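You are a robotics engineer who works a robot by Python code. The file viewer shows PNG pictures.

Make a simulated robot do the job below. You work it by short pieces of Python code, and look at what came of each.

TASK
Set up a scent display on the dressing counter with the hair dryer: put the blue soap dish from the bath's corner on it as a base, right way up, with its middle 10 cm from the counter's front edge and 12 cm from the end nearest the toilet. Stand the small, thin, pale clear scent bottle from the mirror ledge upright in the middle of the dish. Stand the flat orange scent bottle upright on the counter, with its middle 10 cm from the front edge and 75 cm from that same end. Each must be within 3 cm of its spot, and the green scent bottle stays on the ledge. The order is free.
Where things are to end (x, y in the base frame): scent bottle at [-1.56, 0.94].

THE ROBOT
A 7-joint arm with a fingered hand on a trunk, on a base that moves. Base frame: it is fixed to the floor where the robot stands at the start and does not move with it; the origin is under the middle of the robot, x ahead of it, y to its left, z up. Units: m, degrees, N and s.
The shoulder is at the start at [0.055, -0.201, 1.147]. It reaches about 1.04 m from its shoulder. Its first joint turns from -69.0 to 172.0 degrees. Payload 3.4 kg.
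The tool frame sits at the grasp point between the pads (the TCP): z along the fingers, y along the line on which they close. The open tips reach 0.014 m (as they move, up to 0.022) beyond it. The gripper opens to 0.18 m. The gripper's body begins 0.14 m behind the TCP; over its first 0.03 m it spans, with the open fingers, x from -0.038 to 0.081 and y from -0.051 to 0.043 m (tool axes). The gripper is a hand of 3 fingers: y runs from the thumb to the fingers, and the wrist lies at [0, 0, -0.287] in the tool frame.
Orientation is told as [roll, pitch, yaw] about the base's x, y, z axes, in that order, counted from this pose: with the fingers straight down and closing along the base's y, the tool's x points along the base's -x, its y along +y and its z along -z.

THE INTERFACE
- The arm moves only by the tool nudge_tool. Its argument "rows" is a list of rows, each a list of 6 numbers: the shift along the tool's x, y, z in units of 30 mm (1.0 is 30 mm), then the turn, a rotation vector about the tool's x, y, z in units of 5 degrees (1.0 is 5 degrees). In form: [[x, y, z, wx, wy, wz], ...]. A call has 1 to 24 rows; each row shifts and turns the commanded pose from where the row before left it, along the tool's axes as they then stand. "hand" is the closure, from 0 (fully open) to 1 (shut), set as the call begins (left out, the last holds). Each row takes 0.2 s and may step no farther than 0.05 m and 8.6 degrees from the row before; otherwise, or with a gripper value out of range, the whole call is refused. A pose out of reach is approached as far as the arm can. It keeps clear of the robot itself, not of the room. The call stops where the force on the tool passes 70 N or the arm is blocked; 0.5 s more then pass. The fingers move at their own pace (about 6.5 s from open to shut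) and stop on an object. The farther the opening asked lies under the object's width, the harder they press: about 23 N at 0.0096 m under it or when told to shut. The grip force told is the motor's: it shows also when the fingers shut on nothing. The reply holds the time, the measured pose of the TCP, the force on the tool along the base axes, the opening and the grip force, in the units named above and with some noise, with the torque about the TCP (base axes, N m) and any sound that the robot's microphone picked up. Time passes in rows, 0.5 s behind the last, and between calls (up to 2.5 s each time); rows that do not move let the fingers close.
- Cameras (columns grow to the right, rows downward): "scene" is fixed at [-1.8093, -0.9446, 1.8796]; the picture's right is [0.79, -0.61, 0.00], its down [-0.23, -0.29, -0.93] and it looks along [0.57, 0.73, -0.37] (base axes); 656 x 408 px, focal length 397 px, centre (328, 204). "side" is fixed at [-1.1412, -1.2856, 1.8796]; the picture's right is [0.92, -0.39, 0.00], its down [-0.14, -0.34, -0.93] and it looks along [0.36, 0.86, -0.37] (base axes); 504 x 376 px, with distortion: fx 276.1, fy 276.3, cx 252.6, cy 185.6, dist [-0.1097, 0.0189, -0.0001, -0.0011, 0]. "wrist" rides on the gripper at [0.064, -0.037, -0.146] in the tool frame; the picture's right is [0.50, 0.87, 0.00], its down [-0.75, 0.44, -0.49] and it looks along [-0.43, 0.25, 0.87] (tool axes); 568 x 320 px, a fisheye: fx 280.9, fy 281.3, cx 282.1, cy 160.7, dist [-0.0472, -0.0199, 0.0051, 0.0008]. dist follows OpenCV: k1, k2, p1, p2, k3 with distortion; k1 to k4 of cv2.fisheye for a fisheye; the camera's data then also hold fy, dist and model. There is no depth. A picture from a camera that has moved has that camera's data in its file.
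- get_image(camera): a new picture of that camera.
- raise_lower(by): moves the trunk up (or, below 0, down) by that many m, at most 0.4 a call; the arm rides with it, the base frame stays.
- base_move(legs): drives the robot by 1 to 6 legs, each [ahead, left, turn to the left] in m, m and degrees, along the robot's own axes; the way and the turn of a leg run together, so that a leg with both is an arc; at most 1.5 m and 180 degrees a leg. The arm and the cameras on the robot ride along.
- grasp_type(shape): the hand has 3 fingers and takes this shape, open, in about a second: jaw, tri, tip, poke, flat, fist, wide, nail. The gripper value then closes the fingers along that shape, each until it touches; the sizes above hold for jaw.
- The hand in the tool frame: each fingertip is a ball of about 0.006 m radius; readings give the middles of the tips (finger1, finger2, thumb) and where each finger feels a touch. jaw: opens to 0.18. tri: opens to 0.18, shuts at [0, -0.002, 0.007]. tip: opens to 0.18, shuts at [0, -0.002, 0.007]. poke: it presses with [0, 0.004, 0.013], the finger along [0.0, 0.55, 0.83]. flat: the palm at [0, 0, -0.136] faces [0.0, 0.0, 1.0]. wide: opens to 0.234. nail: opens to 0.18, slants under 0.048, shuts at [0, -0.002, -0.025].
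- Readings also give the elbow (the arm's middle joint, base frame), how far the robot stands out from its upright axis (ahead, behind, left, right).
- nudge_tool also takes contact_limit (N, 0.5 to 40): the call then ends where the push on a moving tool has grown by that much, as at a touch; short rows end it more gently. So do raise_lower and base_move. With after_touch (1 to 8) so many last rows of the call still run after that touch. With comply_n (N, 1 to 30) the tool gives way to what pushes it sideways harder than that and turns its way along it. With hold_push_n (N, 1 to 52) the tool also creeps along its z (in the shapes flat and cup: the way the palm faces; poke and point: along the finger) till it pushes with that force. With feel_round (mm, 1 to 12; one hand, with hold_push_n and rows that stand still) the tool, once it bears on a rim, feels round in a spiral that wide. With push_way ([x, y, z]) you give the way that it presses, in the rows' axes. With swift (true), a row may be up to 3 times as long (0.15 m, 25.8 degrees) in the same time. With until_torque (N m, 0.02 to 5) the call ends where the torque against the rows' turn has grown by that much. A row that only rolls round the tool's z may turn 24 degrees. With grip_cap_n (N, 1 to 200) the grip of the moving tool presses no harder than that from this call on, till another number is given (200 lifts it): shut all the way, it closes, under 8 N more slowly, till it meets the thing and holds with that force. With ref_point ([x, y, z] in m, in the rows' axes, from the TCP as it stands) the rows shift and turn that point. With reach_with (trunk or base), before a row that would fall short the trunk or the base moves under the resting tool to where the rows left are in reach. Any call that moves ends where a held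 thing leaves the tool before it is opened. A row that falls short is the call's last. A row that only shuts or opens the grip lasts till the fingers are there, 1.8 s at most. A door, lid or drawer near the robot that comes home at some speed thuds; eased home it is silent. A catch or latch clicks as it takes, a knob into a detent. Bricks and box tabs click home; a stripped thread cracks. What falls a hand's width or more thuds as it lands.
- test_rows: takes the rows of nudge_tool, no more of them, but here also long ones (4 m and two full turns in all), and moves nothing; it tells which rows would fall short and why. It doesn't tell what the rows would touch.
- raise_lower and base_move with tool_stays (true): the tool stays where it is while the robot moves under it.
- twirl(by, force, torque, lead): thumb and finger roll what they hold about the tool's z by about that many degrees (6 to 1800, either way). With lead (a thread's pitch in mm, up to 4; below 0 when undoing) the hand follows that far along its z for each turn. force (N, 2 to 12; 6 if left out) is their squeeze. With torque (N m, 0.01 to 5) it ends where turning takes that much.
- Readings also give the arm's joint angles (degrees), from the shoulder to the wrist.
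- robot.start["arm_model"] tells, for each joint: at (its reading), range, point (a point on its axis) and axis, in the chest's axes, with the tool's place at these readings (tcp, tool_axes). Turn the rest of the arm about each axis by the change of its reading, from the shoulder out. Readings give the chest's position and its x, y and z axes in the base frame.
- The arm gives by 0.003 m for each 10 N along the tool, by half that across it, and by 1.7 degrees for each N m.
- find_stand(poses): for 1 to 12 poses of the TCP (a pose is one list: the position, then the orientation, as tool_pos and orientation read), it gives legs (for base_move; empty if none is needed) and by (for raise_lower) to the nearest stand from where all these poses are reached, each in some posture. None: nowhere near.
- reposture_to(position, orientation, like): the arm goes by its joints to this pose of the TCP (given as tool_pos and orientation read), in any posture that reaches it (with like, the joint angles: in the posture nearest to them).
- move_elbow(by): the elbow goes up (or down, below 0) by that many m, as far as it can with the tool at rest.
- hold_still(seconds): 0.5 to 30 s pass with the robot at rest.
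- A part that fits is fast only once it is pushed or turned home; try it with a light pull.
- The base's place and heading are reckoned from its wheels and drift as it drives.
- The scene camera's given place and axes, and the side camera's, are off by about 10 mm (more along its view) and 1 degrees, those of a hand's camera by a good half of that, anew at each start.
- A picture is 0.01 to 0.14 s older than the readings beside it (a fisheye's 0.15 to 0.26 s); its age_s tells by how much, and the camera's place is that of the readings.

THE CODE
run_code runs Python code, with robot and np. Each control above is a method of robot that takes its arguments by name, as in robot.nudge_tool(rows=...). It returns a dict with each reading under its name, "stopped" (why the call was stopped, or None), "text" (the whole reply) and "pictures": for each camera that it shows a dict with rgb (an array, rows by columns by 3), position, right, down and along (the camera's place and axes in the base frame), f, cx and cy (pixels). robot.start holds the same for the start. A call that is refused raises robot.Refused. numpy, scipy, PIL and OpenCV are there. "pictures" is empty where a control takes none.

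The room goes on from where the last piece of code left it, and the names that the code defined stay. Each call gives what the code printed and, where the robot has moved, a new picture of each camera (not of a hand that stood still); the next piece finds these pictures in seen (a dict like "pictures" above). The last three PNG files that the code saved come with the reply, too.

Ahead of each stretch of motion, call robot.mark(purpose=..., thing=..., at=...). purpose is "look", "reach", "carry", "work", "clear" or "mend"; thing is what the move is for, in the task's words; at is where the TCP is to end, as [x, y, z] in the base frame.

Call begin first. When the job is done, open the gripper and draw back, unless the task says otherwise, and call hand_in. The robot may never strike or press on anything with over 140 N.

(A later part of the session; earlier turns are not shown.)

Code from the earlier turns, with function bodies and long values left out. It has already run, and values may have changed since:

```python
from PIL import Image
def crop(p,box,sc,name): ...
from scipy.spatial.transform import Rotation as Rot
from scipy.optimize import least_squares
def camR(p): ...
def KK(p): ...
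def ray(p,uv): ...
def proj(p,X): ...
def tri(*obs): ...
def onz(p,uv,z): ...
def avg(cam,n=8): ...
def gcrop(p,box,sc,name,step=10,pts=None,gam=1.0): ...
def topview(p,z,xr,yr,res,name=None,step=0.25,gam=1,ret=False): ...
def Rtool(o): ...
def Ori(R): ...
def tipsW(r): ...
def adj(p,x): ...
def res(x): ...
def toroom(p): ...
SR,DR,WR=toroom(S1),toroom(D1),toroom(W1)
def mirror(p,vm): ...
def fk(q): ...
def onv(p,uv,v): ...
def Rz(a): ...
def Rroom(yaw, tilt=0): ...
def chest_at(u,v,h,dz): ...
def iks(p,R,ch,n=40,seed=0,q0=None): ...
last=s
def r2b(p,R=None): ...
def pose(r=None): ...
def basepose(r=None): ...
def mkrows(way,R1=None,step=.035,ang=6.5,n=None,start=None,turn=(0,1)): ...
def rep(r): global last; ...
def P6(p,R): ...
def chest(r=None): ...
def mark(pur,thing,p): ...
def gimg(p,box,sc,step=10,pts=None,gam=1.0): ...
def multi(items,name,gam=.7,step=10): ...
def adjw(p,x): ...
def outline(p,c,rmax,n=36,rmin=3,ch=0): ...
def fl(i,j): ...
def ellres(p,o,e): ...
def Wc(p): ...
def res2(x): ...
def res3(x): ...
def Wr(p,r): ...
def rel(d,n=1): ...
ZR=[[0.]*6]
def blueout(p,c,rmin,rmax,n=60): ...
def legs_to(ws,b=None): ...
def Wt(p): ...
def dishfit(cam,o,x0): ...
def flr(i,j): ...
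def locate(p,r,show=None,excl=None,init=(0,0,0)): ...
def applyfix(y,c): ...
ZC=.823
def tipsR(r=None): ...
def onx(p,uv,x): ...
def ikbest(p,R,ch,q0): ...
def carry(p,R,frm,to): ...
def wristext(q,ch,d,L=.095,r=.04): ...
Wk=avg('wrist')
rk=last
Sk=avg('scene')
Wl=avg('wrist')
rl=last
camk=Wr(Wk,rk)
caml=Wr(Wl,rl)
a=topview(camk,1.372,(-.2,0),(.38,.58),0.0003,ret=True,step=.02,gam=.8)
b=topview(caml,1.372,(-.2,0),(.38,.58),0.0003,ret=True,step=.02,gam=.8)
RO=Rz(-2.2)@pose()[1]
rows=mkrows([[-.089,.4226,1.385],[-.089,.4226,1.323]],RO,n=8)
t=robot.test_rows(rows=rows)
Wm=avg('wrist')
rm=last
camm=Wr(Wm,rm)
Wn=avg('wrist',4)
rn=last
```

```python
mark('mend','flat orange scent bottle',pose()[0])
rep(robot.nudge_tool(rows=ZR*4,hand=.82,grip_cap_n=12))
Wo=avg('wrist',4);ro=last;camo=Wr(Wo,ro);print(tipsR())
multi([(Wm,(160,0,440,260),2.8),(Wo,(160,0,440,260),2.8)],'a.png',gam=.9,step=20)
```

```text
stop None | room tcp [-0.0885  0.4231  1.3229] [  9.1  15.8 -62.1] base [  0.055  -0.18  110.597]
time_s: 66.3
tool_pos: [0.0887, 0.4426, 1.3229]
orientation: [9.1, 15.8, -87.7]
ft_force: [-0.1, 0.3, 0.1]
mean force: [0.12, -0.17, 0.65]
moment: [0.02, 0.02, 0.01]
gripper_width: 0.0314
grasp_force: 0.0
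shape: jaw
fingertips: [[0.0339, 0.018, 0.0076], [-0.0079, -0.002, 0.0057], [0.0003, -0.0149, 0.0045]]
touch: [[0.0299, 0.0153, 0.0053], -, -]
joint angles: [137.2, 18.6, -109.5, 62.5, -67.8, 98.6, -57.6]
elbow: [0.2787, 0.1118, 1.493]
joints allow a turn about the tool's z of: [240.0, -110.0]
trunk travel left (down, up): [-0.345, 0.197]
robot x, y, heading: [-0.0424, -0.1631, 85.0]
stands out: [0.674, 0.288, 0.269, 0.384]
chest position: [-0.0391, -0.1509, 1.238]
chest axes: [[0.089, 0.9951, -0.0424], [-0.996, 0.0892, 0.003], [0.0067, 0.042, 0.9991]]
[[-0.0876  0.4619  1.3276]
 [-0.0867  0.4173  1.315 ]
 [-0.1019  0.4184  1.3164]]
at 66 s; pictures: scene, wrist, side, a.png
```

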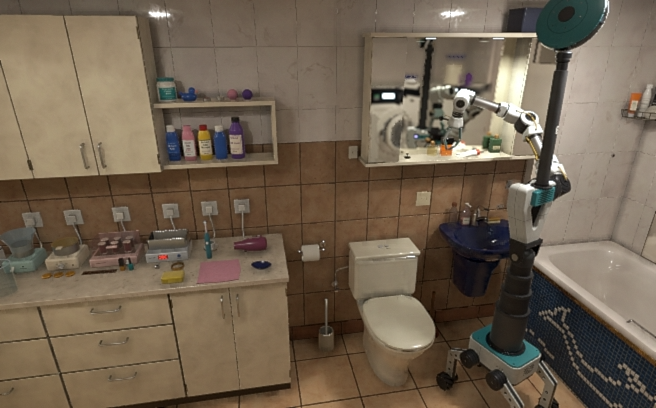

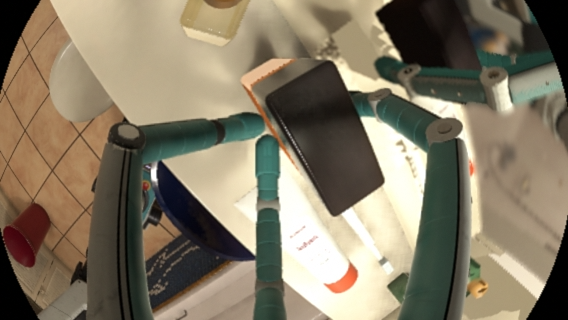

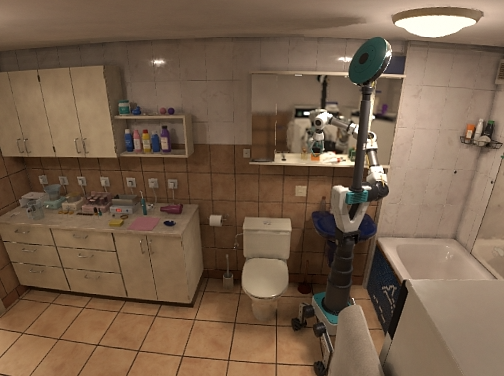

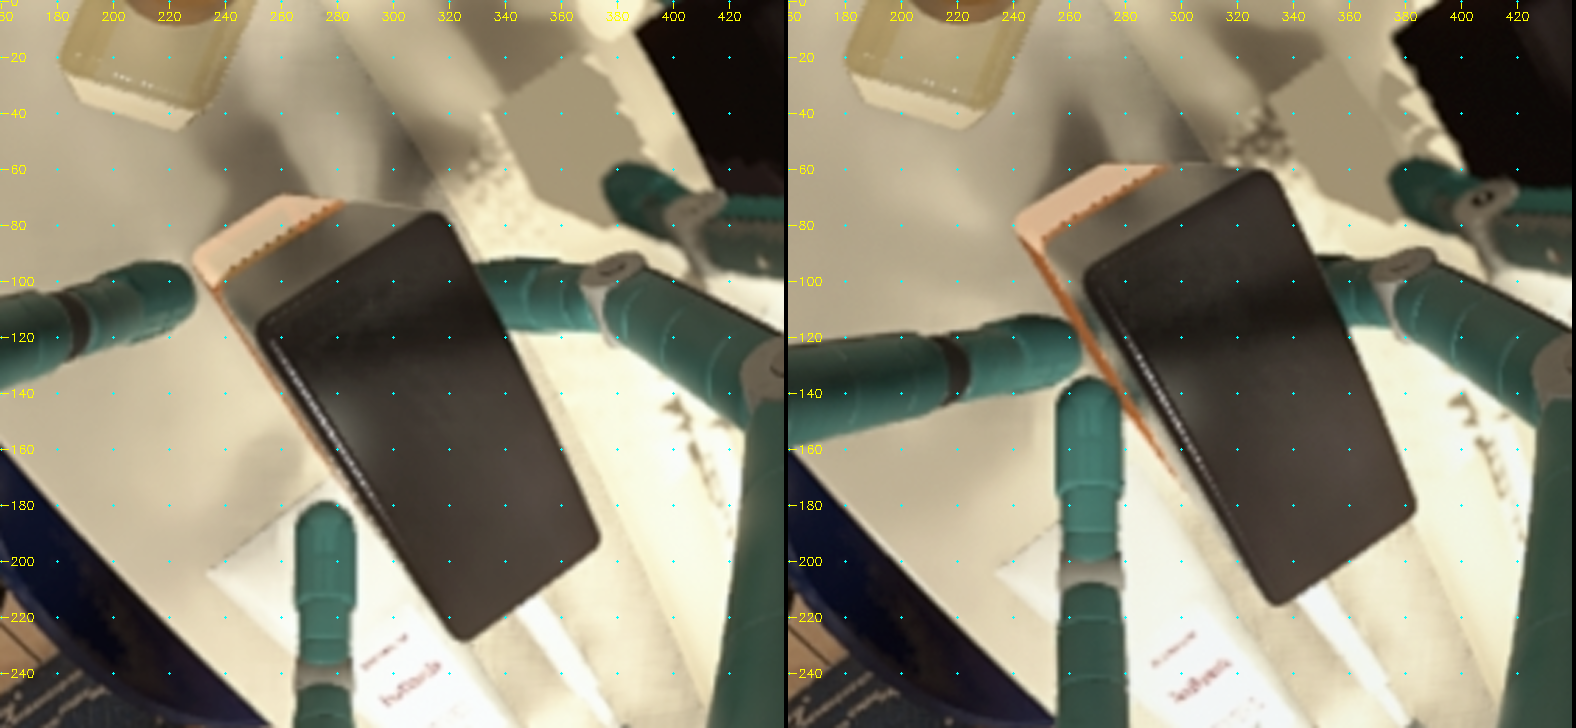

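```python
rep(robot.nudge_tool(rows=rel([0,0,.007])))
rep(robot.nudge_tool(rows=ZR*4,hand=1.0,grip_cap_n=16))
Wp=avg('wrist',4);rp=last;print(tipsR())
mark('carry','flat orange scent bottle',[-1.817,.11,.88])
rep(robot.nudge_tool(rows=mkrows([pose()[0]+[0,-.004,.015]],n=3)+ZR*3))
Wq=avg('wrist',4);rq=last;print(tipsR())
multi([(Wo,(200,20,420,260),2.4),(Wp,(200,20,420,260),2.4),(Wq,(200,20,420,260),2.4)],'a.png',gam=.9,step=20)
```

```text
stop None | room tcp [-0.0875  0.4236  1.3304] [  9.1  15.8 -62.1] base [  0.055  -0.18  110.597]
time_s: 67.1
tool_pos: [0.0899, 0.4426, 1.3304]
orientation: [9.1, 15.8, -87.7]
ft_force: [0.7, 0.1, -0.1]
moment: [-0.03, -0.03, 0.0]
gripper_width: 0.0305
grasp_force: 0.1
shape: jaw
fingertips: [[0.0346, 0.0183, 0.0076], [-0.0079, -0.002, 0.0057], [0.0003, -0.0149, 0.0045]]
touch: [[0.0303, 0.0159, 0.0058], -, -]
joint angles: [137.4, 18.1, -109.3, 61.1, -67.6, 99.4, -58.4]
elbow: [0.2722, 0.1097, 1.5007]
joints allow a turn about the tool's z of: [240.0, -110.0]
trunk travel left (down, up): [-0.345, 0.197]
robot x, y, heading: [-0.0424, -0.1631, 85.0]
stands out: [0.675, 0.288, 0.269, 0.38]
chest position: [-0.0391, -0.1508, 1.238]
chest axes: [[0.089, 0.9951, -0.0425], [-0.996, 0.0892, 0.003], [0.0067, 0.042, 0.9991]]
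stop None | room tcp [-0.087   0.4217  1.3313] [  9.1  15.7 -62.1] base [  0.055  -0.18  110.597]
time_s: 69.1
tool_pos: [0.0895, 0.4407, 1.3313]
orientation: [9.1, 15.7, -87.7]
ft_force: [-0.5, 0.0, -0.1]
mean force: [-0.21, -0.17, -0.01]
moment: [-0.07, 0.03, -0.01]
gripper_width: 0.0171
grasp_force: 16.0
shape: jaw
fingertips: [[0.0331, 0.0196, 0.0063], [-0.0038, 0.0019, 0.0072], [0.0004, -0.0035, 0.0061]]
touch: [[0.0312, 0.0171, 0.0059], -, -]
joint angles: [137.4, 18.2, -109.3, 61.2, -67.6, 99.4, -58.4]
elbow: [0.2722, 0.1097, 1.5007]
joints allow a turn about the tool's z of: [240.0, -110.0]
trunk travel left (down, up): [-0.345, 0.197]
robot x, y, heading: [-0.0424, -0.1631, 85.0]
stands out: [0.674, 0.288, 0.269, 0.381]
chest position: [-0.0394, -0.1512, 1.238]
chest axes: [[0.089, 0.9951, -0.0422], [-0.996, 0.0892, 0.0028], [0.0065, 0.0418, 0.9991]]
[[-0.0843  0.4601  1.3373]
 [-0.0835  0.4215  1.3237]
 [-0.0902  0.4225  1.3251]]
stop None | room tcp [-0.0876  0.4184  1.3441] [  9.1  15.8 -62.1] base [  0.055  -0.18  110.597]
time_s: 70.4
tool_pos: [0.0875, 0.438, 1.3441]
orientation: [9.1, 15.8, -87.7]
ft_force: [0.0, -0.4, -2.2]
mean force: [-0.21, -0.39, -1.58]
moment: [-0.02, 0.01, 0.02]
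gripper_width: 0.0168
grasp_force: 16.1
shape: jaw
fingertips: [[0.0342, 0.0177, 0.0063], [-0.0038, 0.0019, 0.0072], [0.0004, -0.0035, 0.0061]]
touch: [[0.0302, 0.0167, 0.0064], -, -]
joint angles: [138.2, 17.4, -108.9, 59.4, -67.3, 100.8, -59.2]
elbow: [0.2707, 0.1063, 1.5023]
joints allow a turn about the tool's z of: [240.0, -110.0]
trunk travel left (down, up): [-0.345, 0.197]
robot x, y, heading: [-0.0424, -0.1631, 85.0]
stands out: [0.671, 0.288, 0.269, 0.375]
chest position: [-0.0392, -0.1508, 1.238]
chest axes: [[0.089, 0.9951, -0.0425], [-0.996, 0.0892, 0.0029], [0.0067, 0.0421, 0.9991]]
[[-0.0871  0.457   1.3501]
 [-0.0841  0.4182  1.3365]
 [-0.0908  0.4192  1.3379]]
at 70 s; pictures: scene, wrist, side, a.png
```

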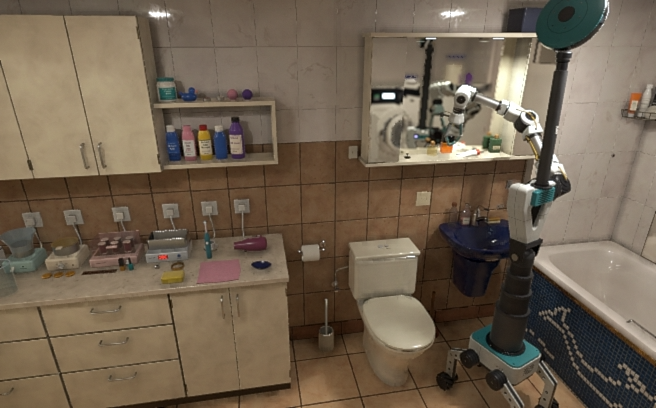

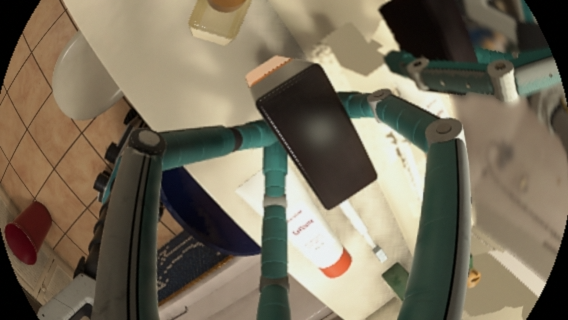

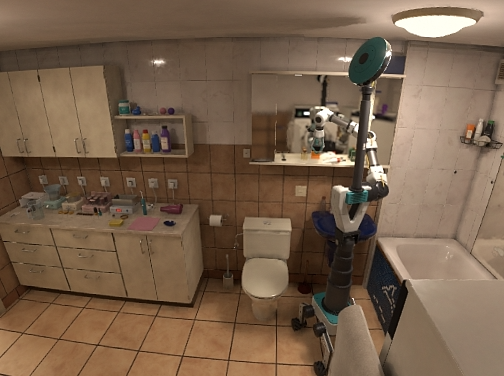

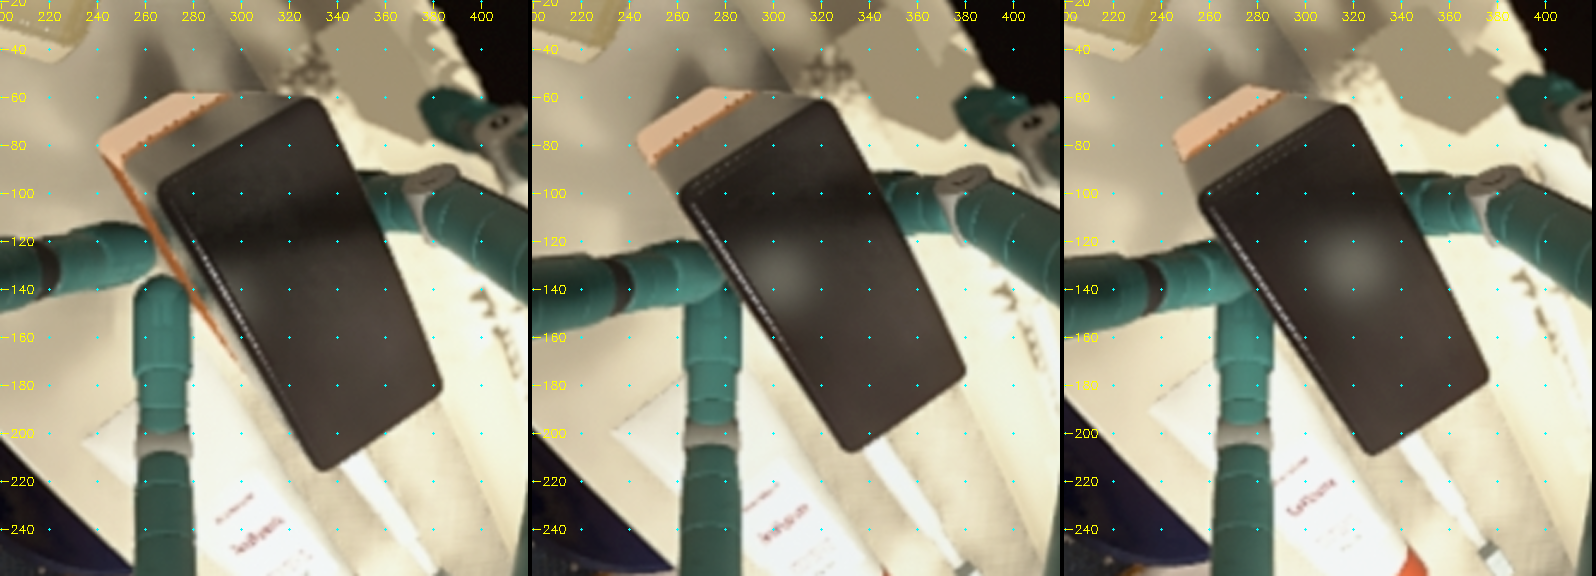

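```python
rep(robot.hold_still(seconds=2.5))
Wq2=avg('wrist',4);rq2=last
multi([(Wq,(200,20,420,260),3),(Wq2,(200,20,420,260),3)],'a.png',gam=.9,step=20)
Sq=avg('scene');multi([(Sq,(415,105,485,165),10)],'b.png',gam=1)
```

```text
stop None | room tcp [-0.0876  0.4185  1.344 ] [  9.1  15.8 -62.1] base [  0.055  -0.18  110.597]
time_s: 72.9
tool_pos: [0.0876, 0.4381, 1.344]
orientation: [9.1, 15.8, -87.7]
ft_force: [-0.6, -0.8, -1.5]
mean force: [-0.02, -0.15, -1.69]
moment: [-0.03, 0.01, 0.0]
gripper_width: 0.0168
grasp_force: 16.0
shape: jaw
fingertips: [[0.0342, 0.0177, 0.0063], [-0.0038, 0.0019, 0.0072], [0.0004, -0.0035, 0.0061]]
touch: [[0.0315, 0.0176, 0.0058], -, -]
joint angles: [138.2, 17.4, -108.9, 59.4, -67.3, 100.8, -59.1]
elbow: [0.2707, 0.1063, 1.5023]
trunk travel left (down, up): [-0.345, 0.197]
robot x, y, heading: [-0.0424, -0.1631, 85.0]
stands out: [0.671, 0.288, 0.269, 0.375]
chest position: [-0.0392, -0.1508, 1.238]
chest axes: [[0.089, 0.9951, -0.0425], [-0.996, 0.0892, 0.0029], [0.0067, 0.0421, 0.9991]]
at 73 s; pictures: scene, wrist, side, a.png, b.png
```

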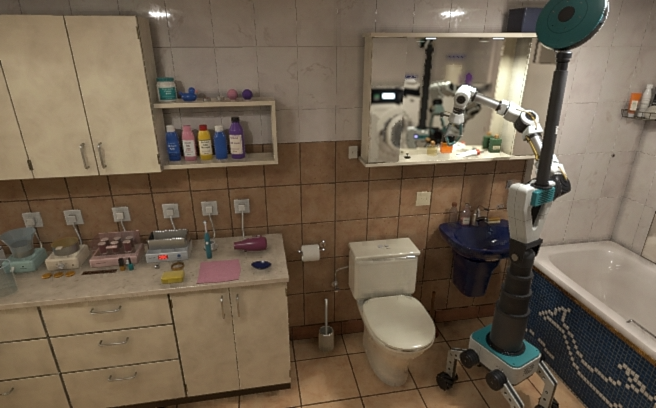

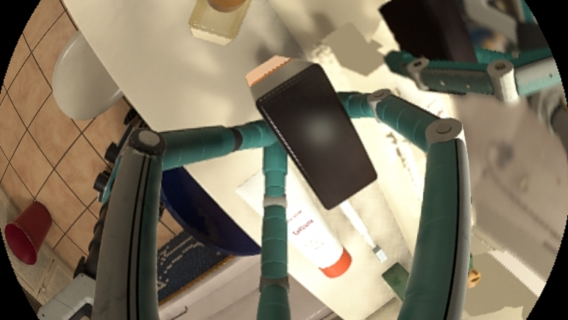

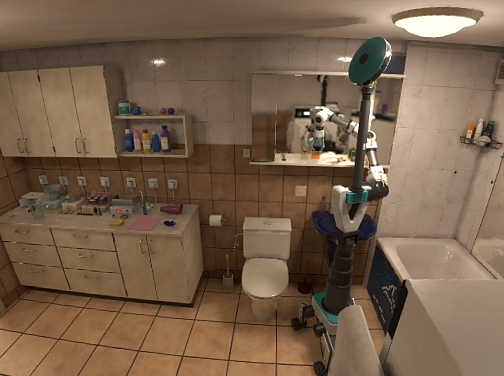

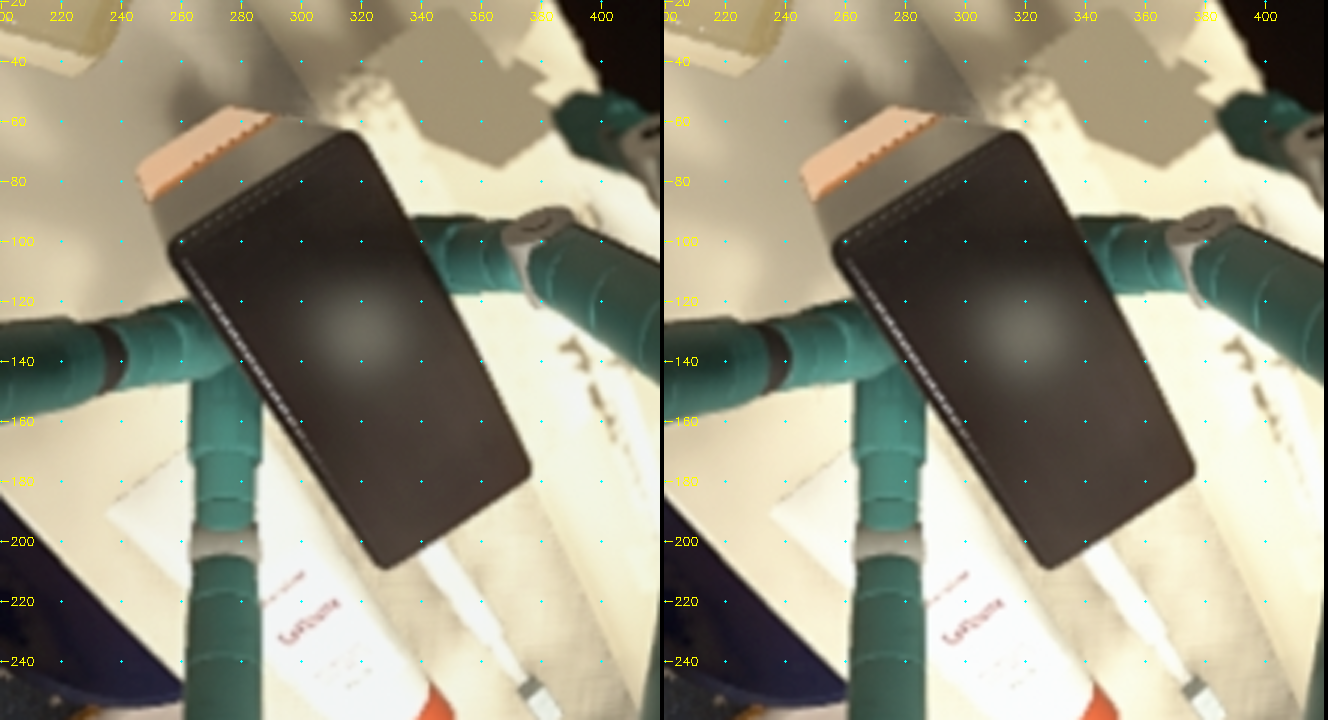

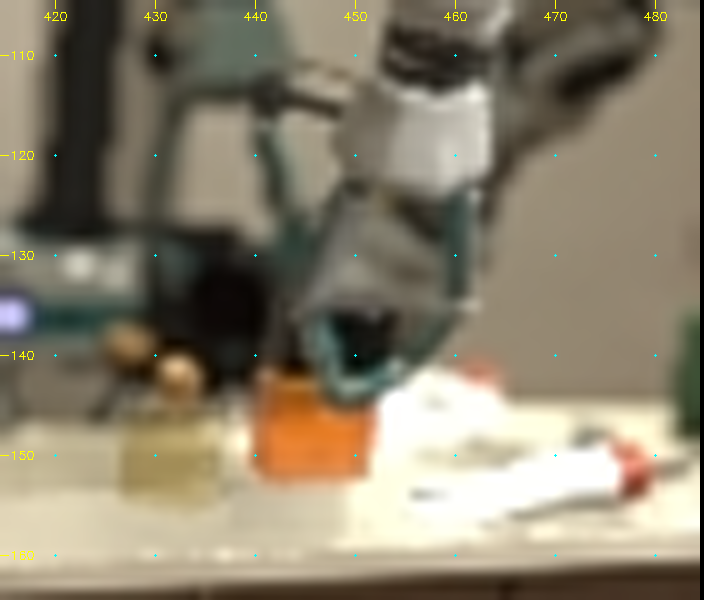

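```python
def boxfit(cam,uv,dims=None,x0=None):
    def P(x,d):
        w,t,h=d[0]/2,d[1]/2,d[2]
        B=np.array([[-w,-t,h],[-w,t,h],[w,t,h],[w,-t,h],[-w,-t,0],[-w,t,0]])
        return B@Rot.from_euler('xyz',x[3:6]).as_matrix().T+x[:3]
    f=least_squares(lambda x:(proj(cam,P(x,dims))-uv).ravel(),x0)
    return f.x[:3],np.degrees(f.x[3:6]),f.cost
uvm=[(250,116),(317.5,73),(375,193),(324,230.5),(227.5,90),(259.5,68.5)]
uvq=[(254.5,101),(317,60.5),(378,177.5),(327,211),(244.5,76),(274.5,54.5)]
DO=(.065,.0305,.10)
fm=boxfit(camm,uvm,DO,[-.089,.43,1.275,0,0,0]);fq=boxfit(Wr(Wq2,rq2),uvq,DO,[-.089,.43,1.275,0,0,0]);print(fm,fq)
Rb=Rot.from_euler('xyz',fq[1]-[fm[1][0],fm[1][1],0],degrees=True).as_matrix()
p,R=pose();RplO=Rb.T@R;offO=Rb.T@(fq[0]-p);print(Ori(RplO),offO,np.degrees(np.arccos(-RplO[2,2])))
SO=(-1.917,-.45,90)
pc,Rc=carry([-1.817,.10,1.385],RplO,SO,basepose());print(pc)
rows=mkrows([p+[0,-.01,.03],pc],Rc,n=7)
print(robot.test_rows(rows=rows+mkrows([pc-[0,0,.51]],Rc,n=12,start=(pc,Rc)))['text'])
```

```text
(array([-0.0892,  0.43  ,  1.2743]), array([-0.7591,  0.4751, -2.8927]), np.float64(4.399279275229288)) (array([-0.0886,  0.4436,  1.2893]), array([ 6.3265, -0.2301, -1.7571]), np.float64(5.806975043972728))
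[  4.9286   9.9535 -61.3205] [-0.0025  0.0181 -0.0573] 11.09589706677624
[-0.045   0.3702  1.385 ]
every row is in reach
fingertips at the last pose, as now bent (base frame): [[0.11, 0.413, 0.877], [0.111, 0.372, 0.868], [0.104, 0.373, 0.87]]
at 73 s; pictures: scene, wrist, side
```

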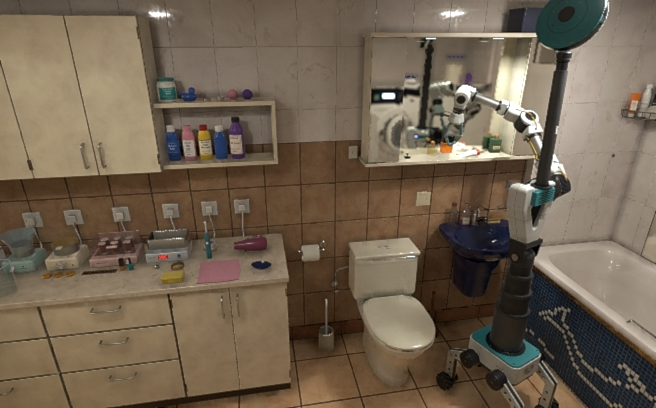

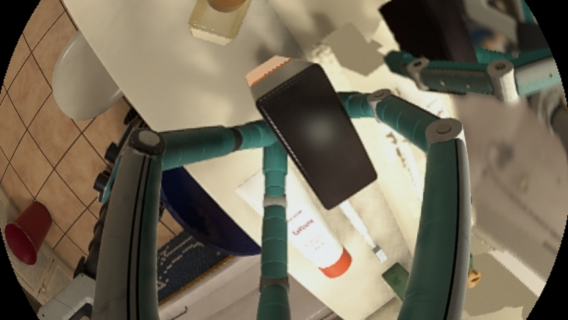

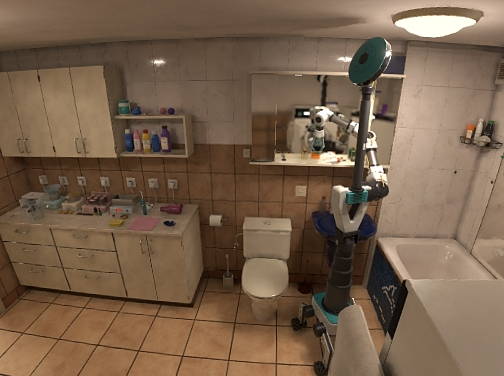

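```python
r=rep(robot.nudge_tool(rows=rows))
Wr1=avg('wrist',4);rr1=last
d=np.abs((Wr1['rgb'][60:215,250:380].mean(2)<70).astype(float)-(Wq2['rgb'][60:215,250:380].mean(2)<70)).mean();print(d)
```

```text
stop None | room tcp [-0.0454  0.3709  1.3861] [  4.8   9.4 -40.6] base [  0.055  -0.18  110.597]
time_s: 74.9
tool_pos: [0.105, 0.3769, 1.3861]
orientation: [4.8, 9.4, -66.2]
ft_force: [-0.2, -0.4, -1.2]
moment: [-0.06, 0.02, 0.01]
gripper_width: 0.0168
grasp_force: 16.2
shape: jaw
fingertips: [[0.0342, 0.0177, 0.0063], [-0.0038, 0.0019, 0.0072], [0.0004, -0.0035, 0.0061]]
touch: [[0.0311, 0.0171, 0.0059], -, -]
joint angles: [139.4, 24.1, -102.3, 61.0, -62.1, 108.5, -80.5]
elbow: [0.3109, 0.0879, 1.5004]
joints allow a turn about the tool's z of: [260.0, -90.0]
trunk travel left (down, up): [-0.345, 0.197]
robot x, y, heading: [-0.0424, -0.1632, 85.0]
stands out: [0.618, 0.289, 0.269, 0.414]
chest position: [-0.0386, -0.1511, 1.238]
chest axes: [[0.089, 0.9951, -0.0423], [-0.996, 0.0892, 0.0034], [0.0072, 0.0419, 0.9991]]
0.1311166253101737
at 75 s; pictures: scene, wrist, side
```

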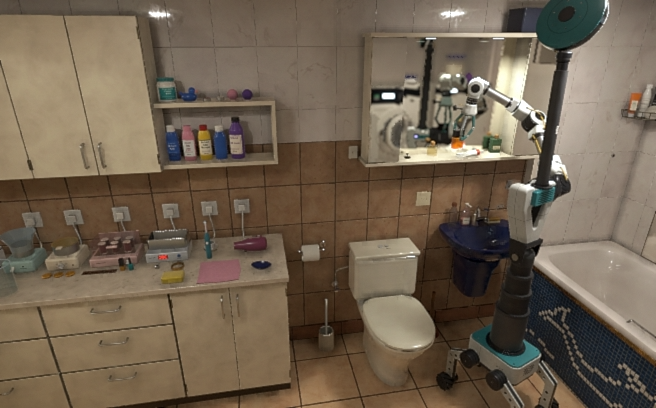

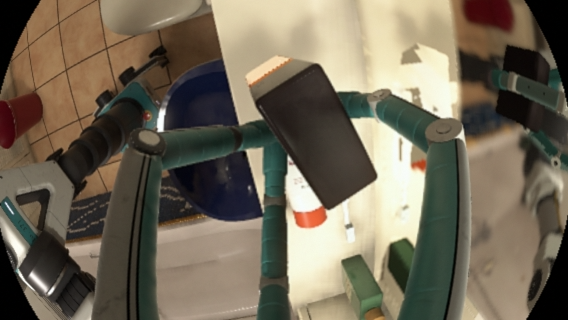

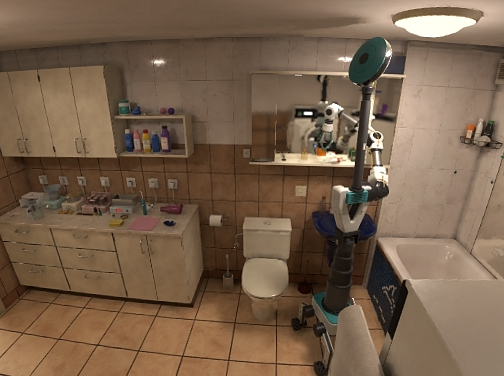

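```python
L=legs_to([(-.16,-.50,96),(-.75,-.51,90),(-1.93,-.46,90)]);print(L)
rep(robot.base_move(legs=L))
Ws=avg('wrist');rs_=last;Ss=avg('scene',4);Ds=avg('side',4)
y,c=locate(Ws,rs_)
```

```text
[[-0.2627719520559328, 0.28359624344366996, -14.597355358661574], [0.02090146795358135, 0.5899843273719764, -6.0], [0.049999999999999725, 1.18, 0.0]]
stop None | room tcp [-1.8297  0.1104  1.3863] [  4.9   9.6 -61.8] base [-1.936 -0.442 89.397]
time_s: 86.0
tool_pos: [-1.6167, 0.9129, 1.3863]
orientation: [4.9, 9.6, -87.4]
ft_force: [0.1, 0.0, -0.5]
moment: [-0.01, 0.05, -0.02]
gripper_width: 0.0167
grasp_force: 16.3
shape: jaw
fingertips: [[0.0339, 0.018, 0.0063], [-0.0038, 0.0019, 0.0072], [0.0004, -0.0035, 0.0061]]
touch: [[0.0312, 0.017, 0.0063], -, -]
joint angles: [139.4, 24.3, -102.3, 61.2, -62.2, 108.4, -80.6]
elbow: [-1.5321, 0.5682, 1.4969]
trunk travel left (down, up): [-0.345, 0.197]
robot x, y, heading: [-1.9512, 0.4606, 63.8]
stands out: [0.618, 0.279, 0.27, 0.415]
chest position: [-1.9408, 0.4729, 1.238]
chest axes: [[0.4404, 0.8968, -0.0423], [-0.8976, 0.4409, 0.0032], [0.0215, 0.0366, 0.9991]]
drift [ 0.0114 -0.0236  1.0503] inliers 2031 of 2234
at 86 s; pictures: scene, wrist, side
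```

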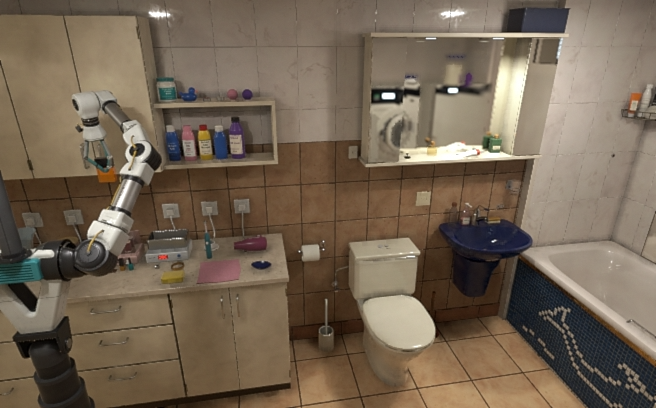

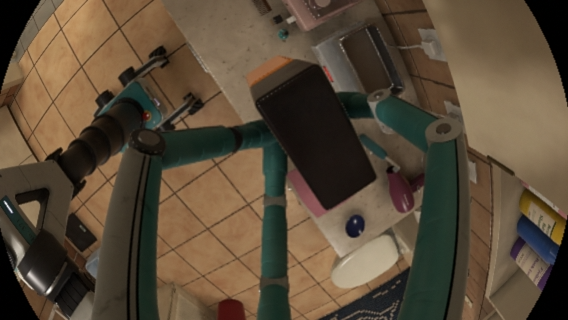

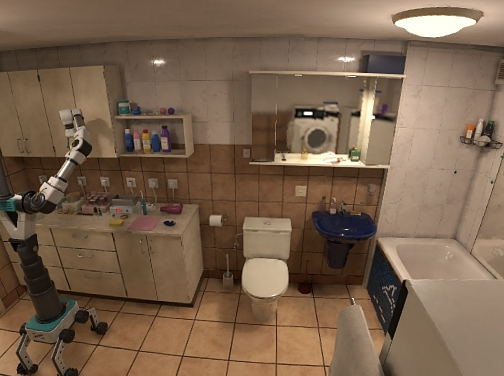

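```python
applyfix(y,c);cams=Wr(Ws,rs_);print(pose()[0],Ori(pose()[1]),basepose())
topview(cams,ZC,(-2.0,-1.0),(-.1,.4),0.0007,'a.png',step=.05,gam=.6)
topview(dict(SR,rgb=Sk['rgb']),ZC,(-2.0,-1.0),(-.1,.4),0.0007,'b.png',step=.05,gam=.6)
p,R=pose();bb=p+R@RplO.T@offO
multi([(Ss,(70,130,140,200),8,proj(SR,[bb+[-.0325,-.015,0],bb+[.0325,-.015,0],*tipsR()])),(Ws,(200,20,420,260),2.4,uvq)],'c.png')
```

```text
[-1.8182  0.0879  1.3863] [  4.9      9.6    -60.7524] [-1.9143 -0.4664 90.4476]
at 86 s; pictures: a.png, b.png, c.png
```

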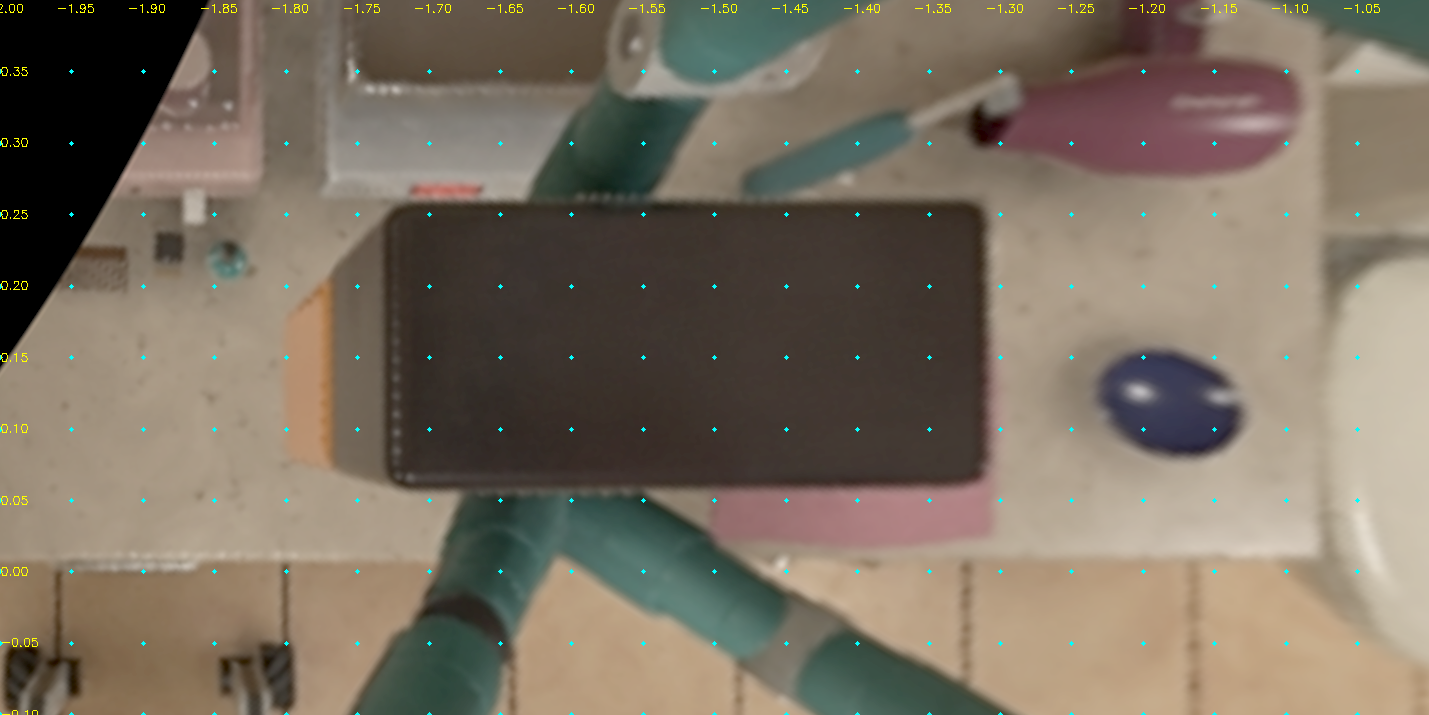

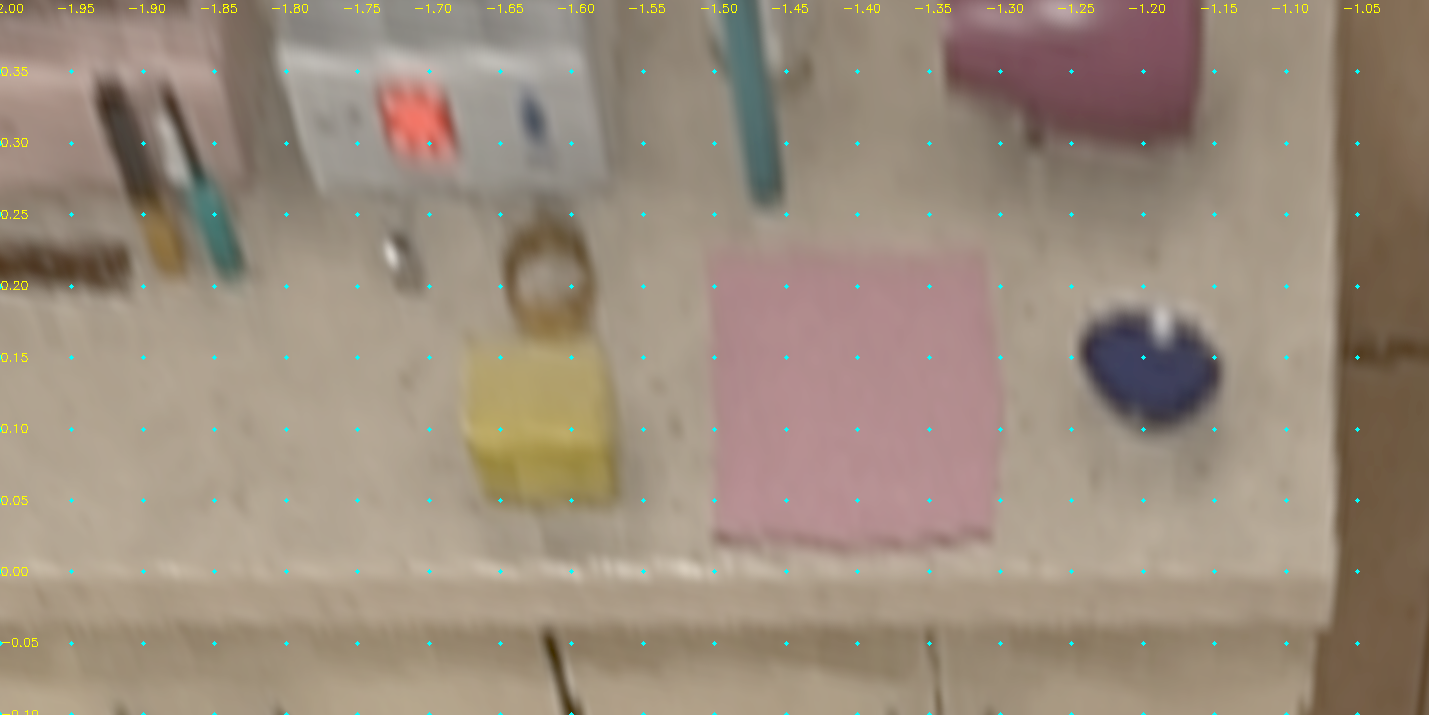

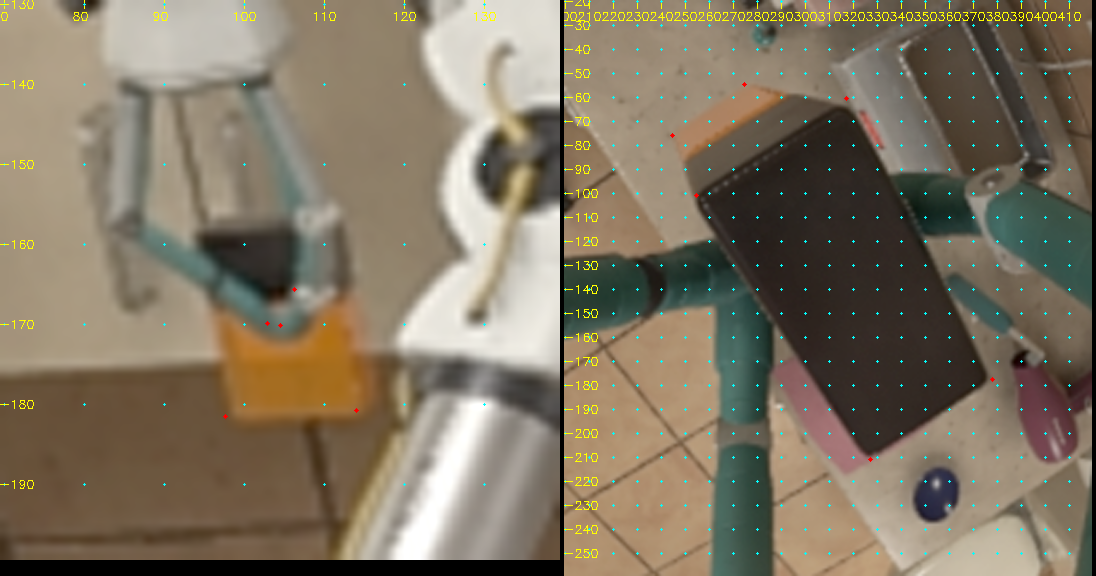

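```python
tg=np.array([-1.820,.110,ZC])-offO
mark('carry','flat orange scent bottle',tg)
rows=mkrows([tg+[0,0,.016]],RplO,n=18)
t=robot.test_rows(rows=rows);print(t['text'])
if 'every row' in t['text']:
    r=rep(robot.nudge_tool(rows=rows))
    if r['stopped'] is None:
        rep(robot.nudge_tool(rows=rel([0,0,-.024],14),contact_limit=2.5))
Wt1=avg('wrist',4);rt1=last
multi([(Wt1,(200,20,420,260),3,uvq)],'c.png',step=20)
```

```text
every row is in reach
fingertips at the last pose, as now bent (base frame): [[-1.597, 0.95, 0.897], [-1.612, 0.914, 0.889], [-1.618, 0.917, 0.89]]
stop None | room tcp [-1.8191  0.091   0.8971] [  4.8   9.9 -61.1] base [-1.914 -0.466 90.448]
time_s: 90.1
tool_pos: [-1.6162, 0.9161, 0.8971]
orientation: [4.8, 9.9, -87.7]
ft_force: [1.1, 0.3, -1.6]
moment: [-0.01, 0.02, -0.02]
gripper_width: 0.0167
grasp_force: 15.9
shape: jaw
fingertips: [[0.0339, 0.018, 0.0063], [-0.0038, 0.0019, 0.0072], [0.0004, -0.0035, 0.0061]]
touch: [[0.0305, 0.0166, 0.006], -, -]
joint angles: [106.7, 35.2, -116.9, 98.6, -90.9, 64.7, -55.2]
elbow: [-1.435, 0.6011, 1.3071]
joints allow a turn about the tool's z of: [220.0, -110.0]
trunk travel left (down, up): [-0.345, 0.197]
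robot x, y, heading: [-1.9514, 0.4607, 63.8]
stands out: [0.622, 0.279, 0.27, 0.487]
chest position: [-1.9408, 0.473, 1.239]
chest axes: [[0.4404, 0.8968, -0.0426], [-0.8975, 0.4409, 0.0037], [0.0221, 0.0366, 0.9991]]
stop stopped in row 12: the force on the tool changed by as much as was asked; the commanded pose now lies on the row's line, as far along as the tool got | room tcp [-1.8171  0.0911  0.8803] [  4.9   9.7 -61.1] base [-1.914 -0.466 90.448]
time_s: 92.9
tool_pos: [-1.6143, 0.9153, 0.8803]
orientation: [4.9, 9.7, -87.7]
ft_force: [0.2, -1.6, -1.4]
moment: [-0.01, 0.01, 0.03]
gripper_width: 0.0165
grasp_force: 16.2
shape: jaw
fingertips: [[0.0339, 0.018, 0.0063], [-0.0038, 0.0019, 0.0072], [0.0004, -0.0035, 0.0061]]
touch: [[0.0304, 0.0167, 0.0058], -, -]
joint angles: [105.1, 35.1, -117.3, 98.2, -92.4, 63.6, -54.8]
elbow: [-1.4355, 0.6062, 1.2975]
joints allow a turn about the tool's z of: [230.0, -110.0]
trunk travel left (down, up): [-0.345, 0.197]
robot x, y, heading: [-1.9514, 0.4606, 63.8]
stands out: [0.622, 0.279, 0.27, 0.487]
chest position: [-1.941, 0.4729, 1.239]
chest axes: [[0.4404, 0.8968, -0.0425], [-0.8976, 0.4409, 0.0037], [0.022, 0.0365, 0.9991]]
stopped in row 12: the force on the tool changed by as much as was asked; the commanded pose now lies on the row's line, as far along as the tool got
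at 93 s; pictures: scene, wrist, side, c.png
```

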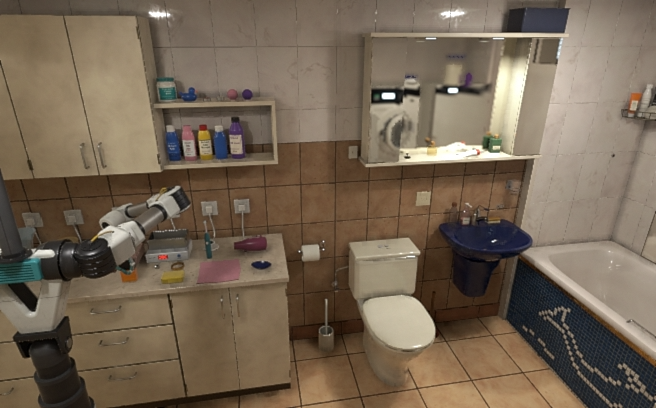

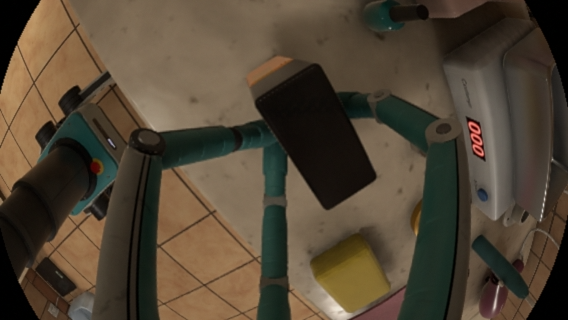

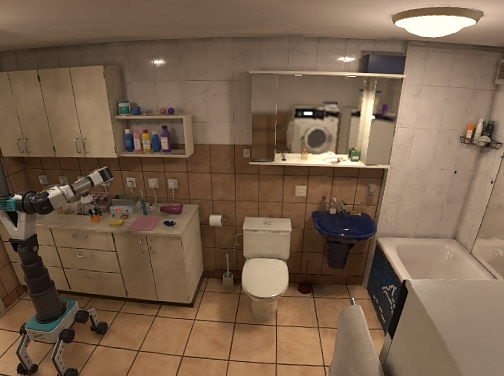

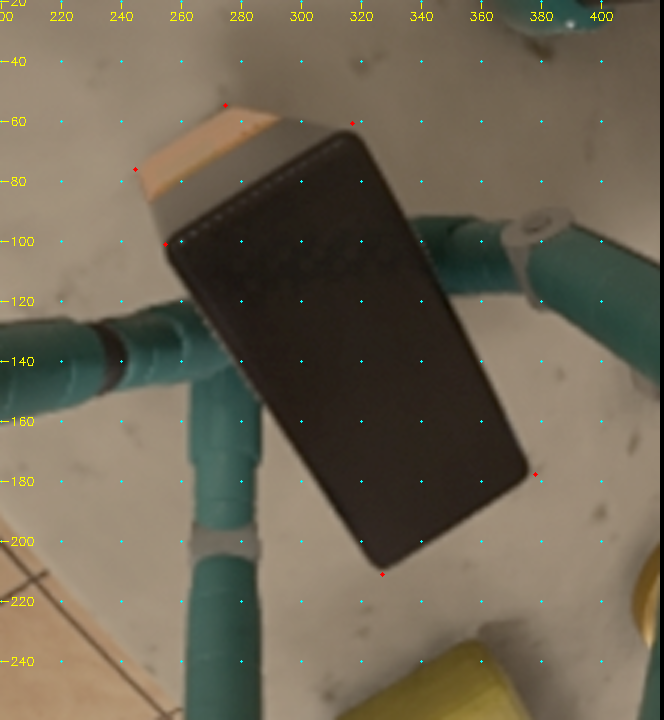

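```python
mark('clear','flat orange scent bottle',pose()[0]+[0,0,.09])
rep(robot.nudge_tool(rows=rel([0,0,-.0007])+ZR*8,hand=.58))
Wu=avg('wrist',4);ru=last;camu=Wr(Wu,ru);print(tipsR())
topview(camu,ZC+.1,(-1.92,-1.72),(0,.2),0.0003,'b.png',step=.02,gam=.7)
```

```text
stop None | room tcp [-1.8175  0.0915  0.8799] [  4.9   9.8 -61.1] base [-1.914 -0.466 90.448]
time_s: 95.5
tool_pos: [-1.6145, 0.9158, 0.8799]
orientation: [4.9, 9.8, -87.7]
ft_force: [-0.2, 0.3, 0.2]
mean force: [0.04, -0.22, -0.17]
moment: [0.0, -0.03, -0.02]
gripper_width: 0.0762
grasp_force: 0.1
shape: jaw
fingertips: [[0.0378, 0.0232, 0.0069], [-0.0399, 0.0215, 0.0071], [0.0003, -0.044, 0.0067]]
joint angles: [105.1, 35.0, -117.3, 98.1, -92.4, 63.5, -54.7]
elbow: [-1.4355, 0.6062, 1.2975]
joints allow a turn about the tool's z of: [230.0, -110.0]
trunk travel left (down, up): [-0.345, 0.197]
robot x, y, heading: [-1.9514, 0.4606, 63.8]
stands out: [0.625, 0.279, 0.27, 0.486]
chest position: [-1.941, 0.4728, 1.239]
chest axes: [[0.4404, 0.8968, -0.0423], [-0.8975, 0.4409, 0.0037], [0.022, 0.0364, 0.9991]]
[[-1.8152  0.1363  0.8815]
 [-1.7796  0.0685  0.8679]
 [-1.8563  0.0723  0.8697]]
at 96 s; pictures: scene, wrist, side, b.png
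```

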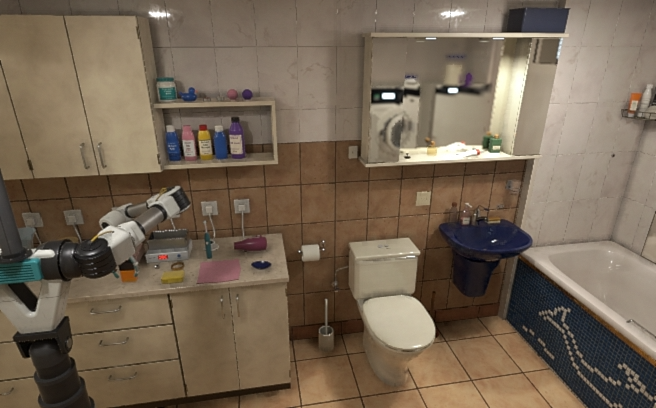

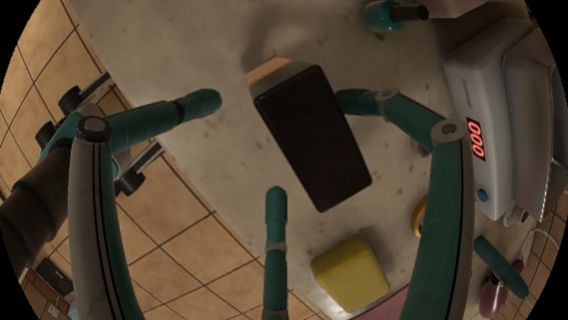

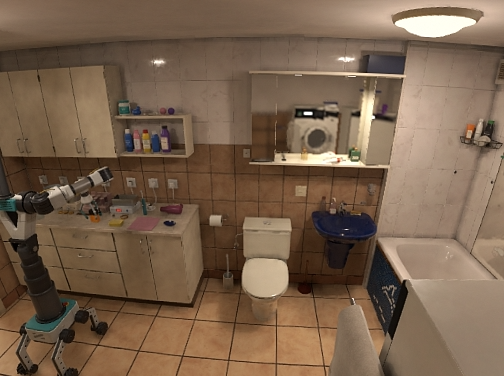

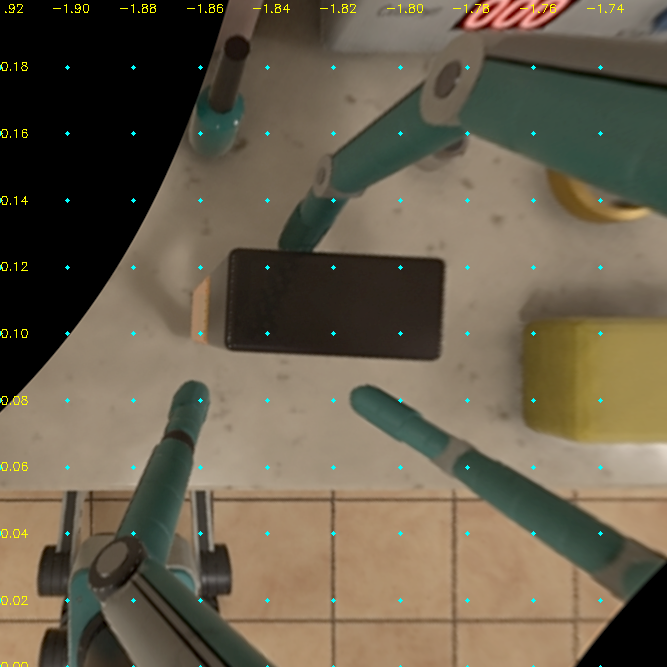

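```python
for n,a,b in(('top1',(195,33),(179.5,23)),('top2',(229.5,44),(233.5,39)),('bot1',(198,40),(189,36)),('bot2',(223.5,48.5),(222.5,46.5))):
    print(n,tri((caml,a),(camm,b)),[onz(c_,uv,1.325 if 'top' in n else 1.275) for c_,uv in((caml,a),(camm,b))])
print('cap',onz(caml,(225.5,9),1.35),onz(caml,(210,9),1.35),onz(caml,(241.5,9),1.35))
print('scene',onv(SR,(432.5,140),.446),onv(SR,(432,146.3),.446),onv(SR,(432,155),.425))
a=topview(caml,1.325,(-.24,-.12),(.39,.51),0.0002,ret=True,step=.02,gam=1.2);b=topview(camm,1.325,(-.24,-.12),(.39,.51),0.0002,ret=True,step=.02,gam=1.2)
Image.fromarray(np.hstack([a,b])).save('a.png')
Su=avg('scene',16);Du=avg('side',16)
multi([(Su,(395,125,465,165),12),(Du,(278,138,328,168),15)],'b.png',gam=1.3,step=10)
```

```text
top1 (array([-0.1734,  0.4181,  1.331 ]), [0.0007, 0.0007]) [array([-0.1743,  0.419 ,  1.325 ]), array([-0.1742,  0.4175,  1.325 ])]
top2 (array([-0.1511,  0.448 ,  1.2307]), [0.0002, 0.0002]) [array([-0.1502,  0.4371,  1.325 ]), array([-0.1492,  0.4355,  1.325 ])]
bot1 (array([-0.1728,  0.4191,  1.2638]), [0.0008, 0.0008]) [array([-0.1722,  0.4195,  1.275 ]), array([-0.1711,  0.4183,  1.275 ])]
bot2 (array([-0.1492,  0.4279,  1.3461]), [0.0013, 0.0013]) [array([-0.1502,  0.4355,  1.275 ]), array([-0.1502,  0.4328,  1.275 ])]
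cap [-0.1746  0.4458  1.35  ] [-0.1809  0.4365  1.35  ] [-0.1682  0.4556  1.35  ]
scene [-0.179   0.446   1.3617] [-0.1782  0.446   1.3247] [-0.1826  0.425   1.2787]
at 96 s; pictures: a.png, b.png
```

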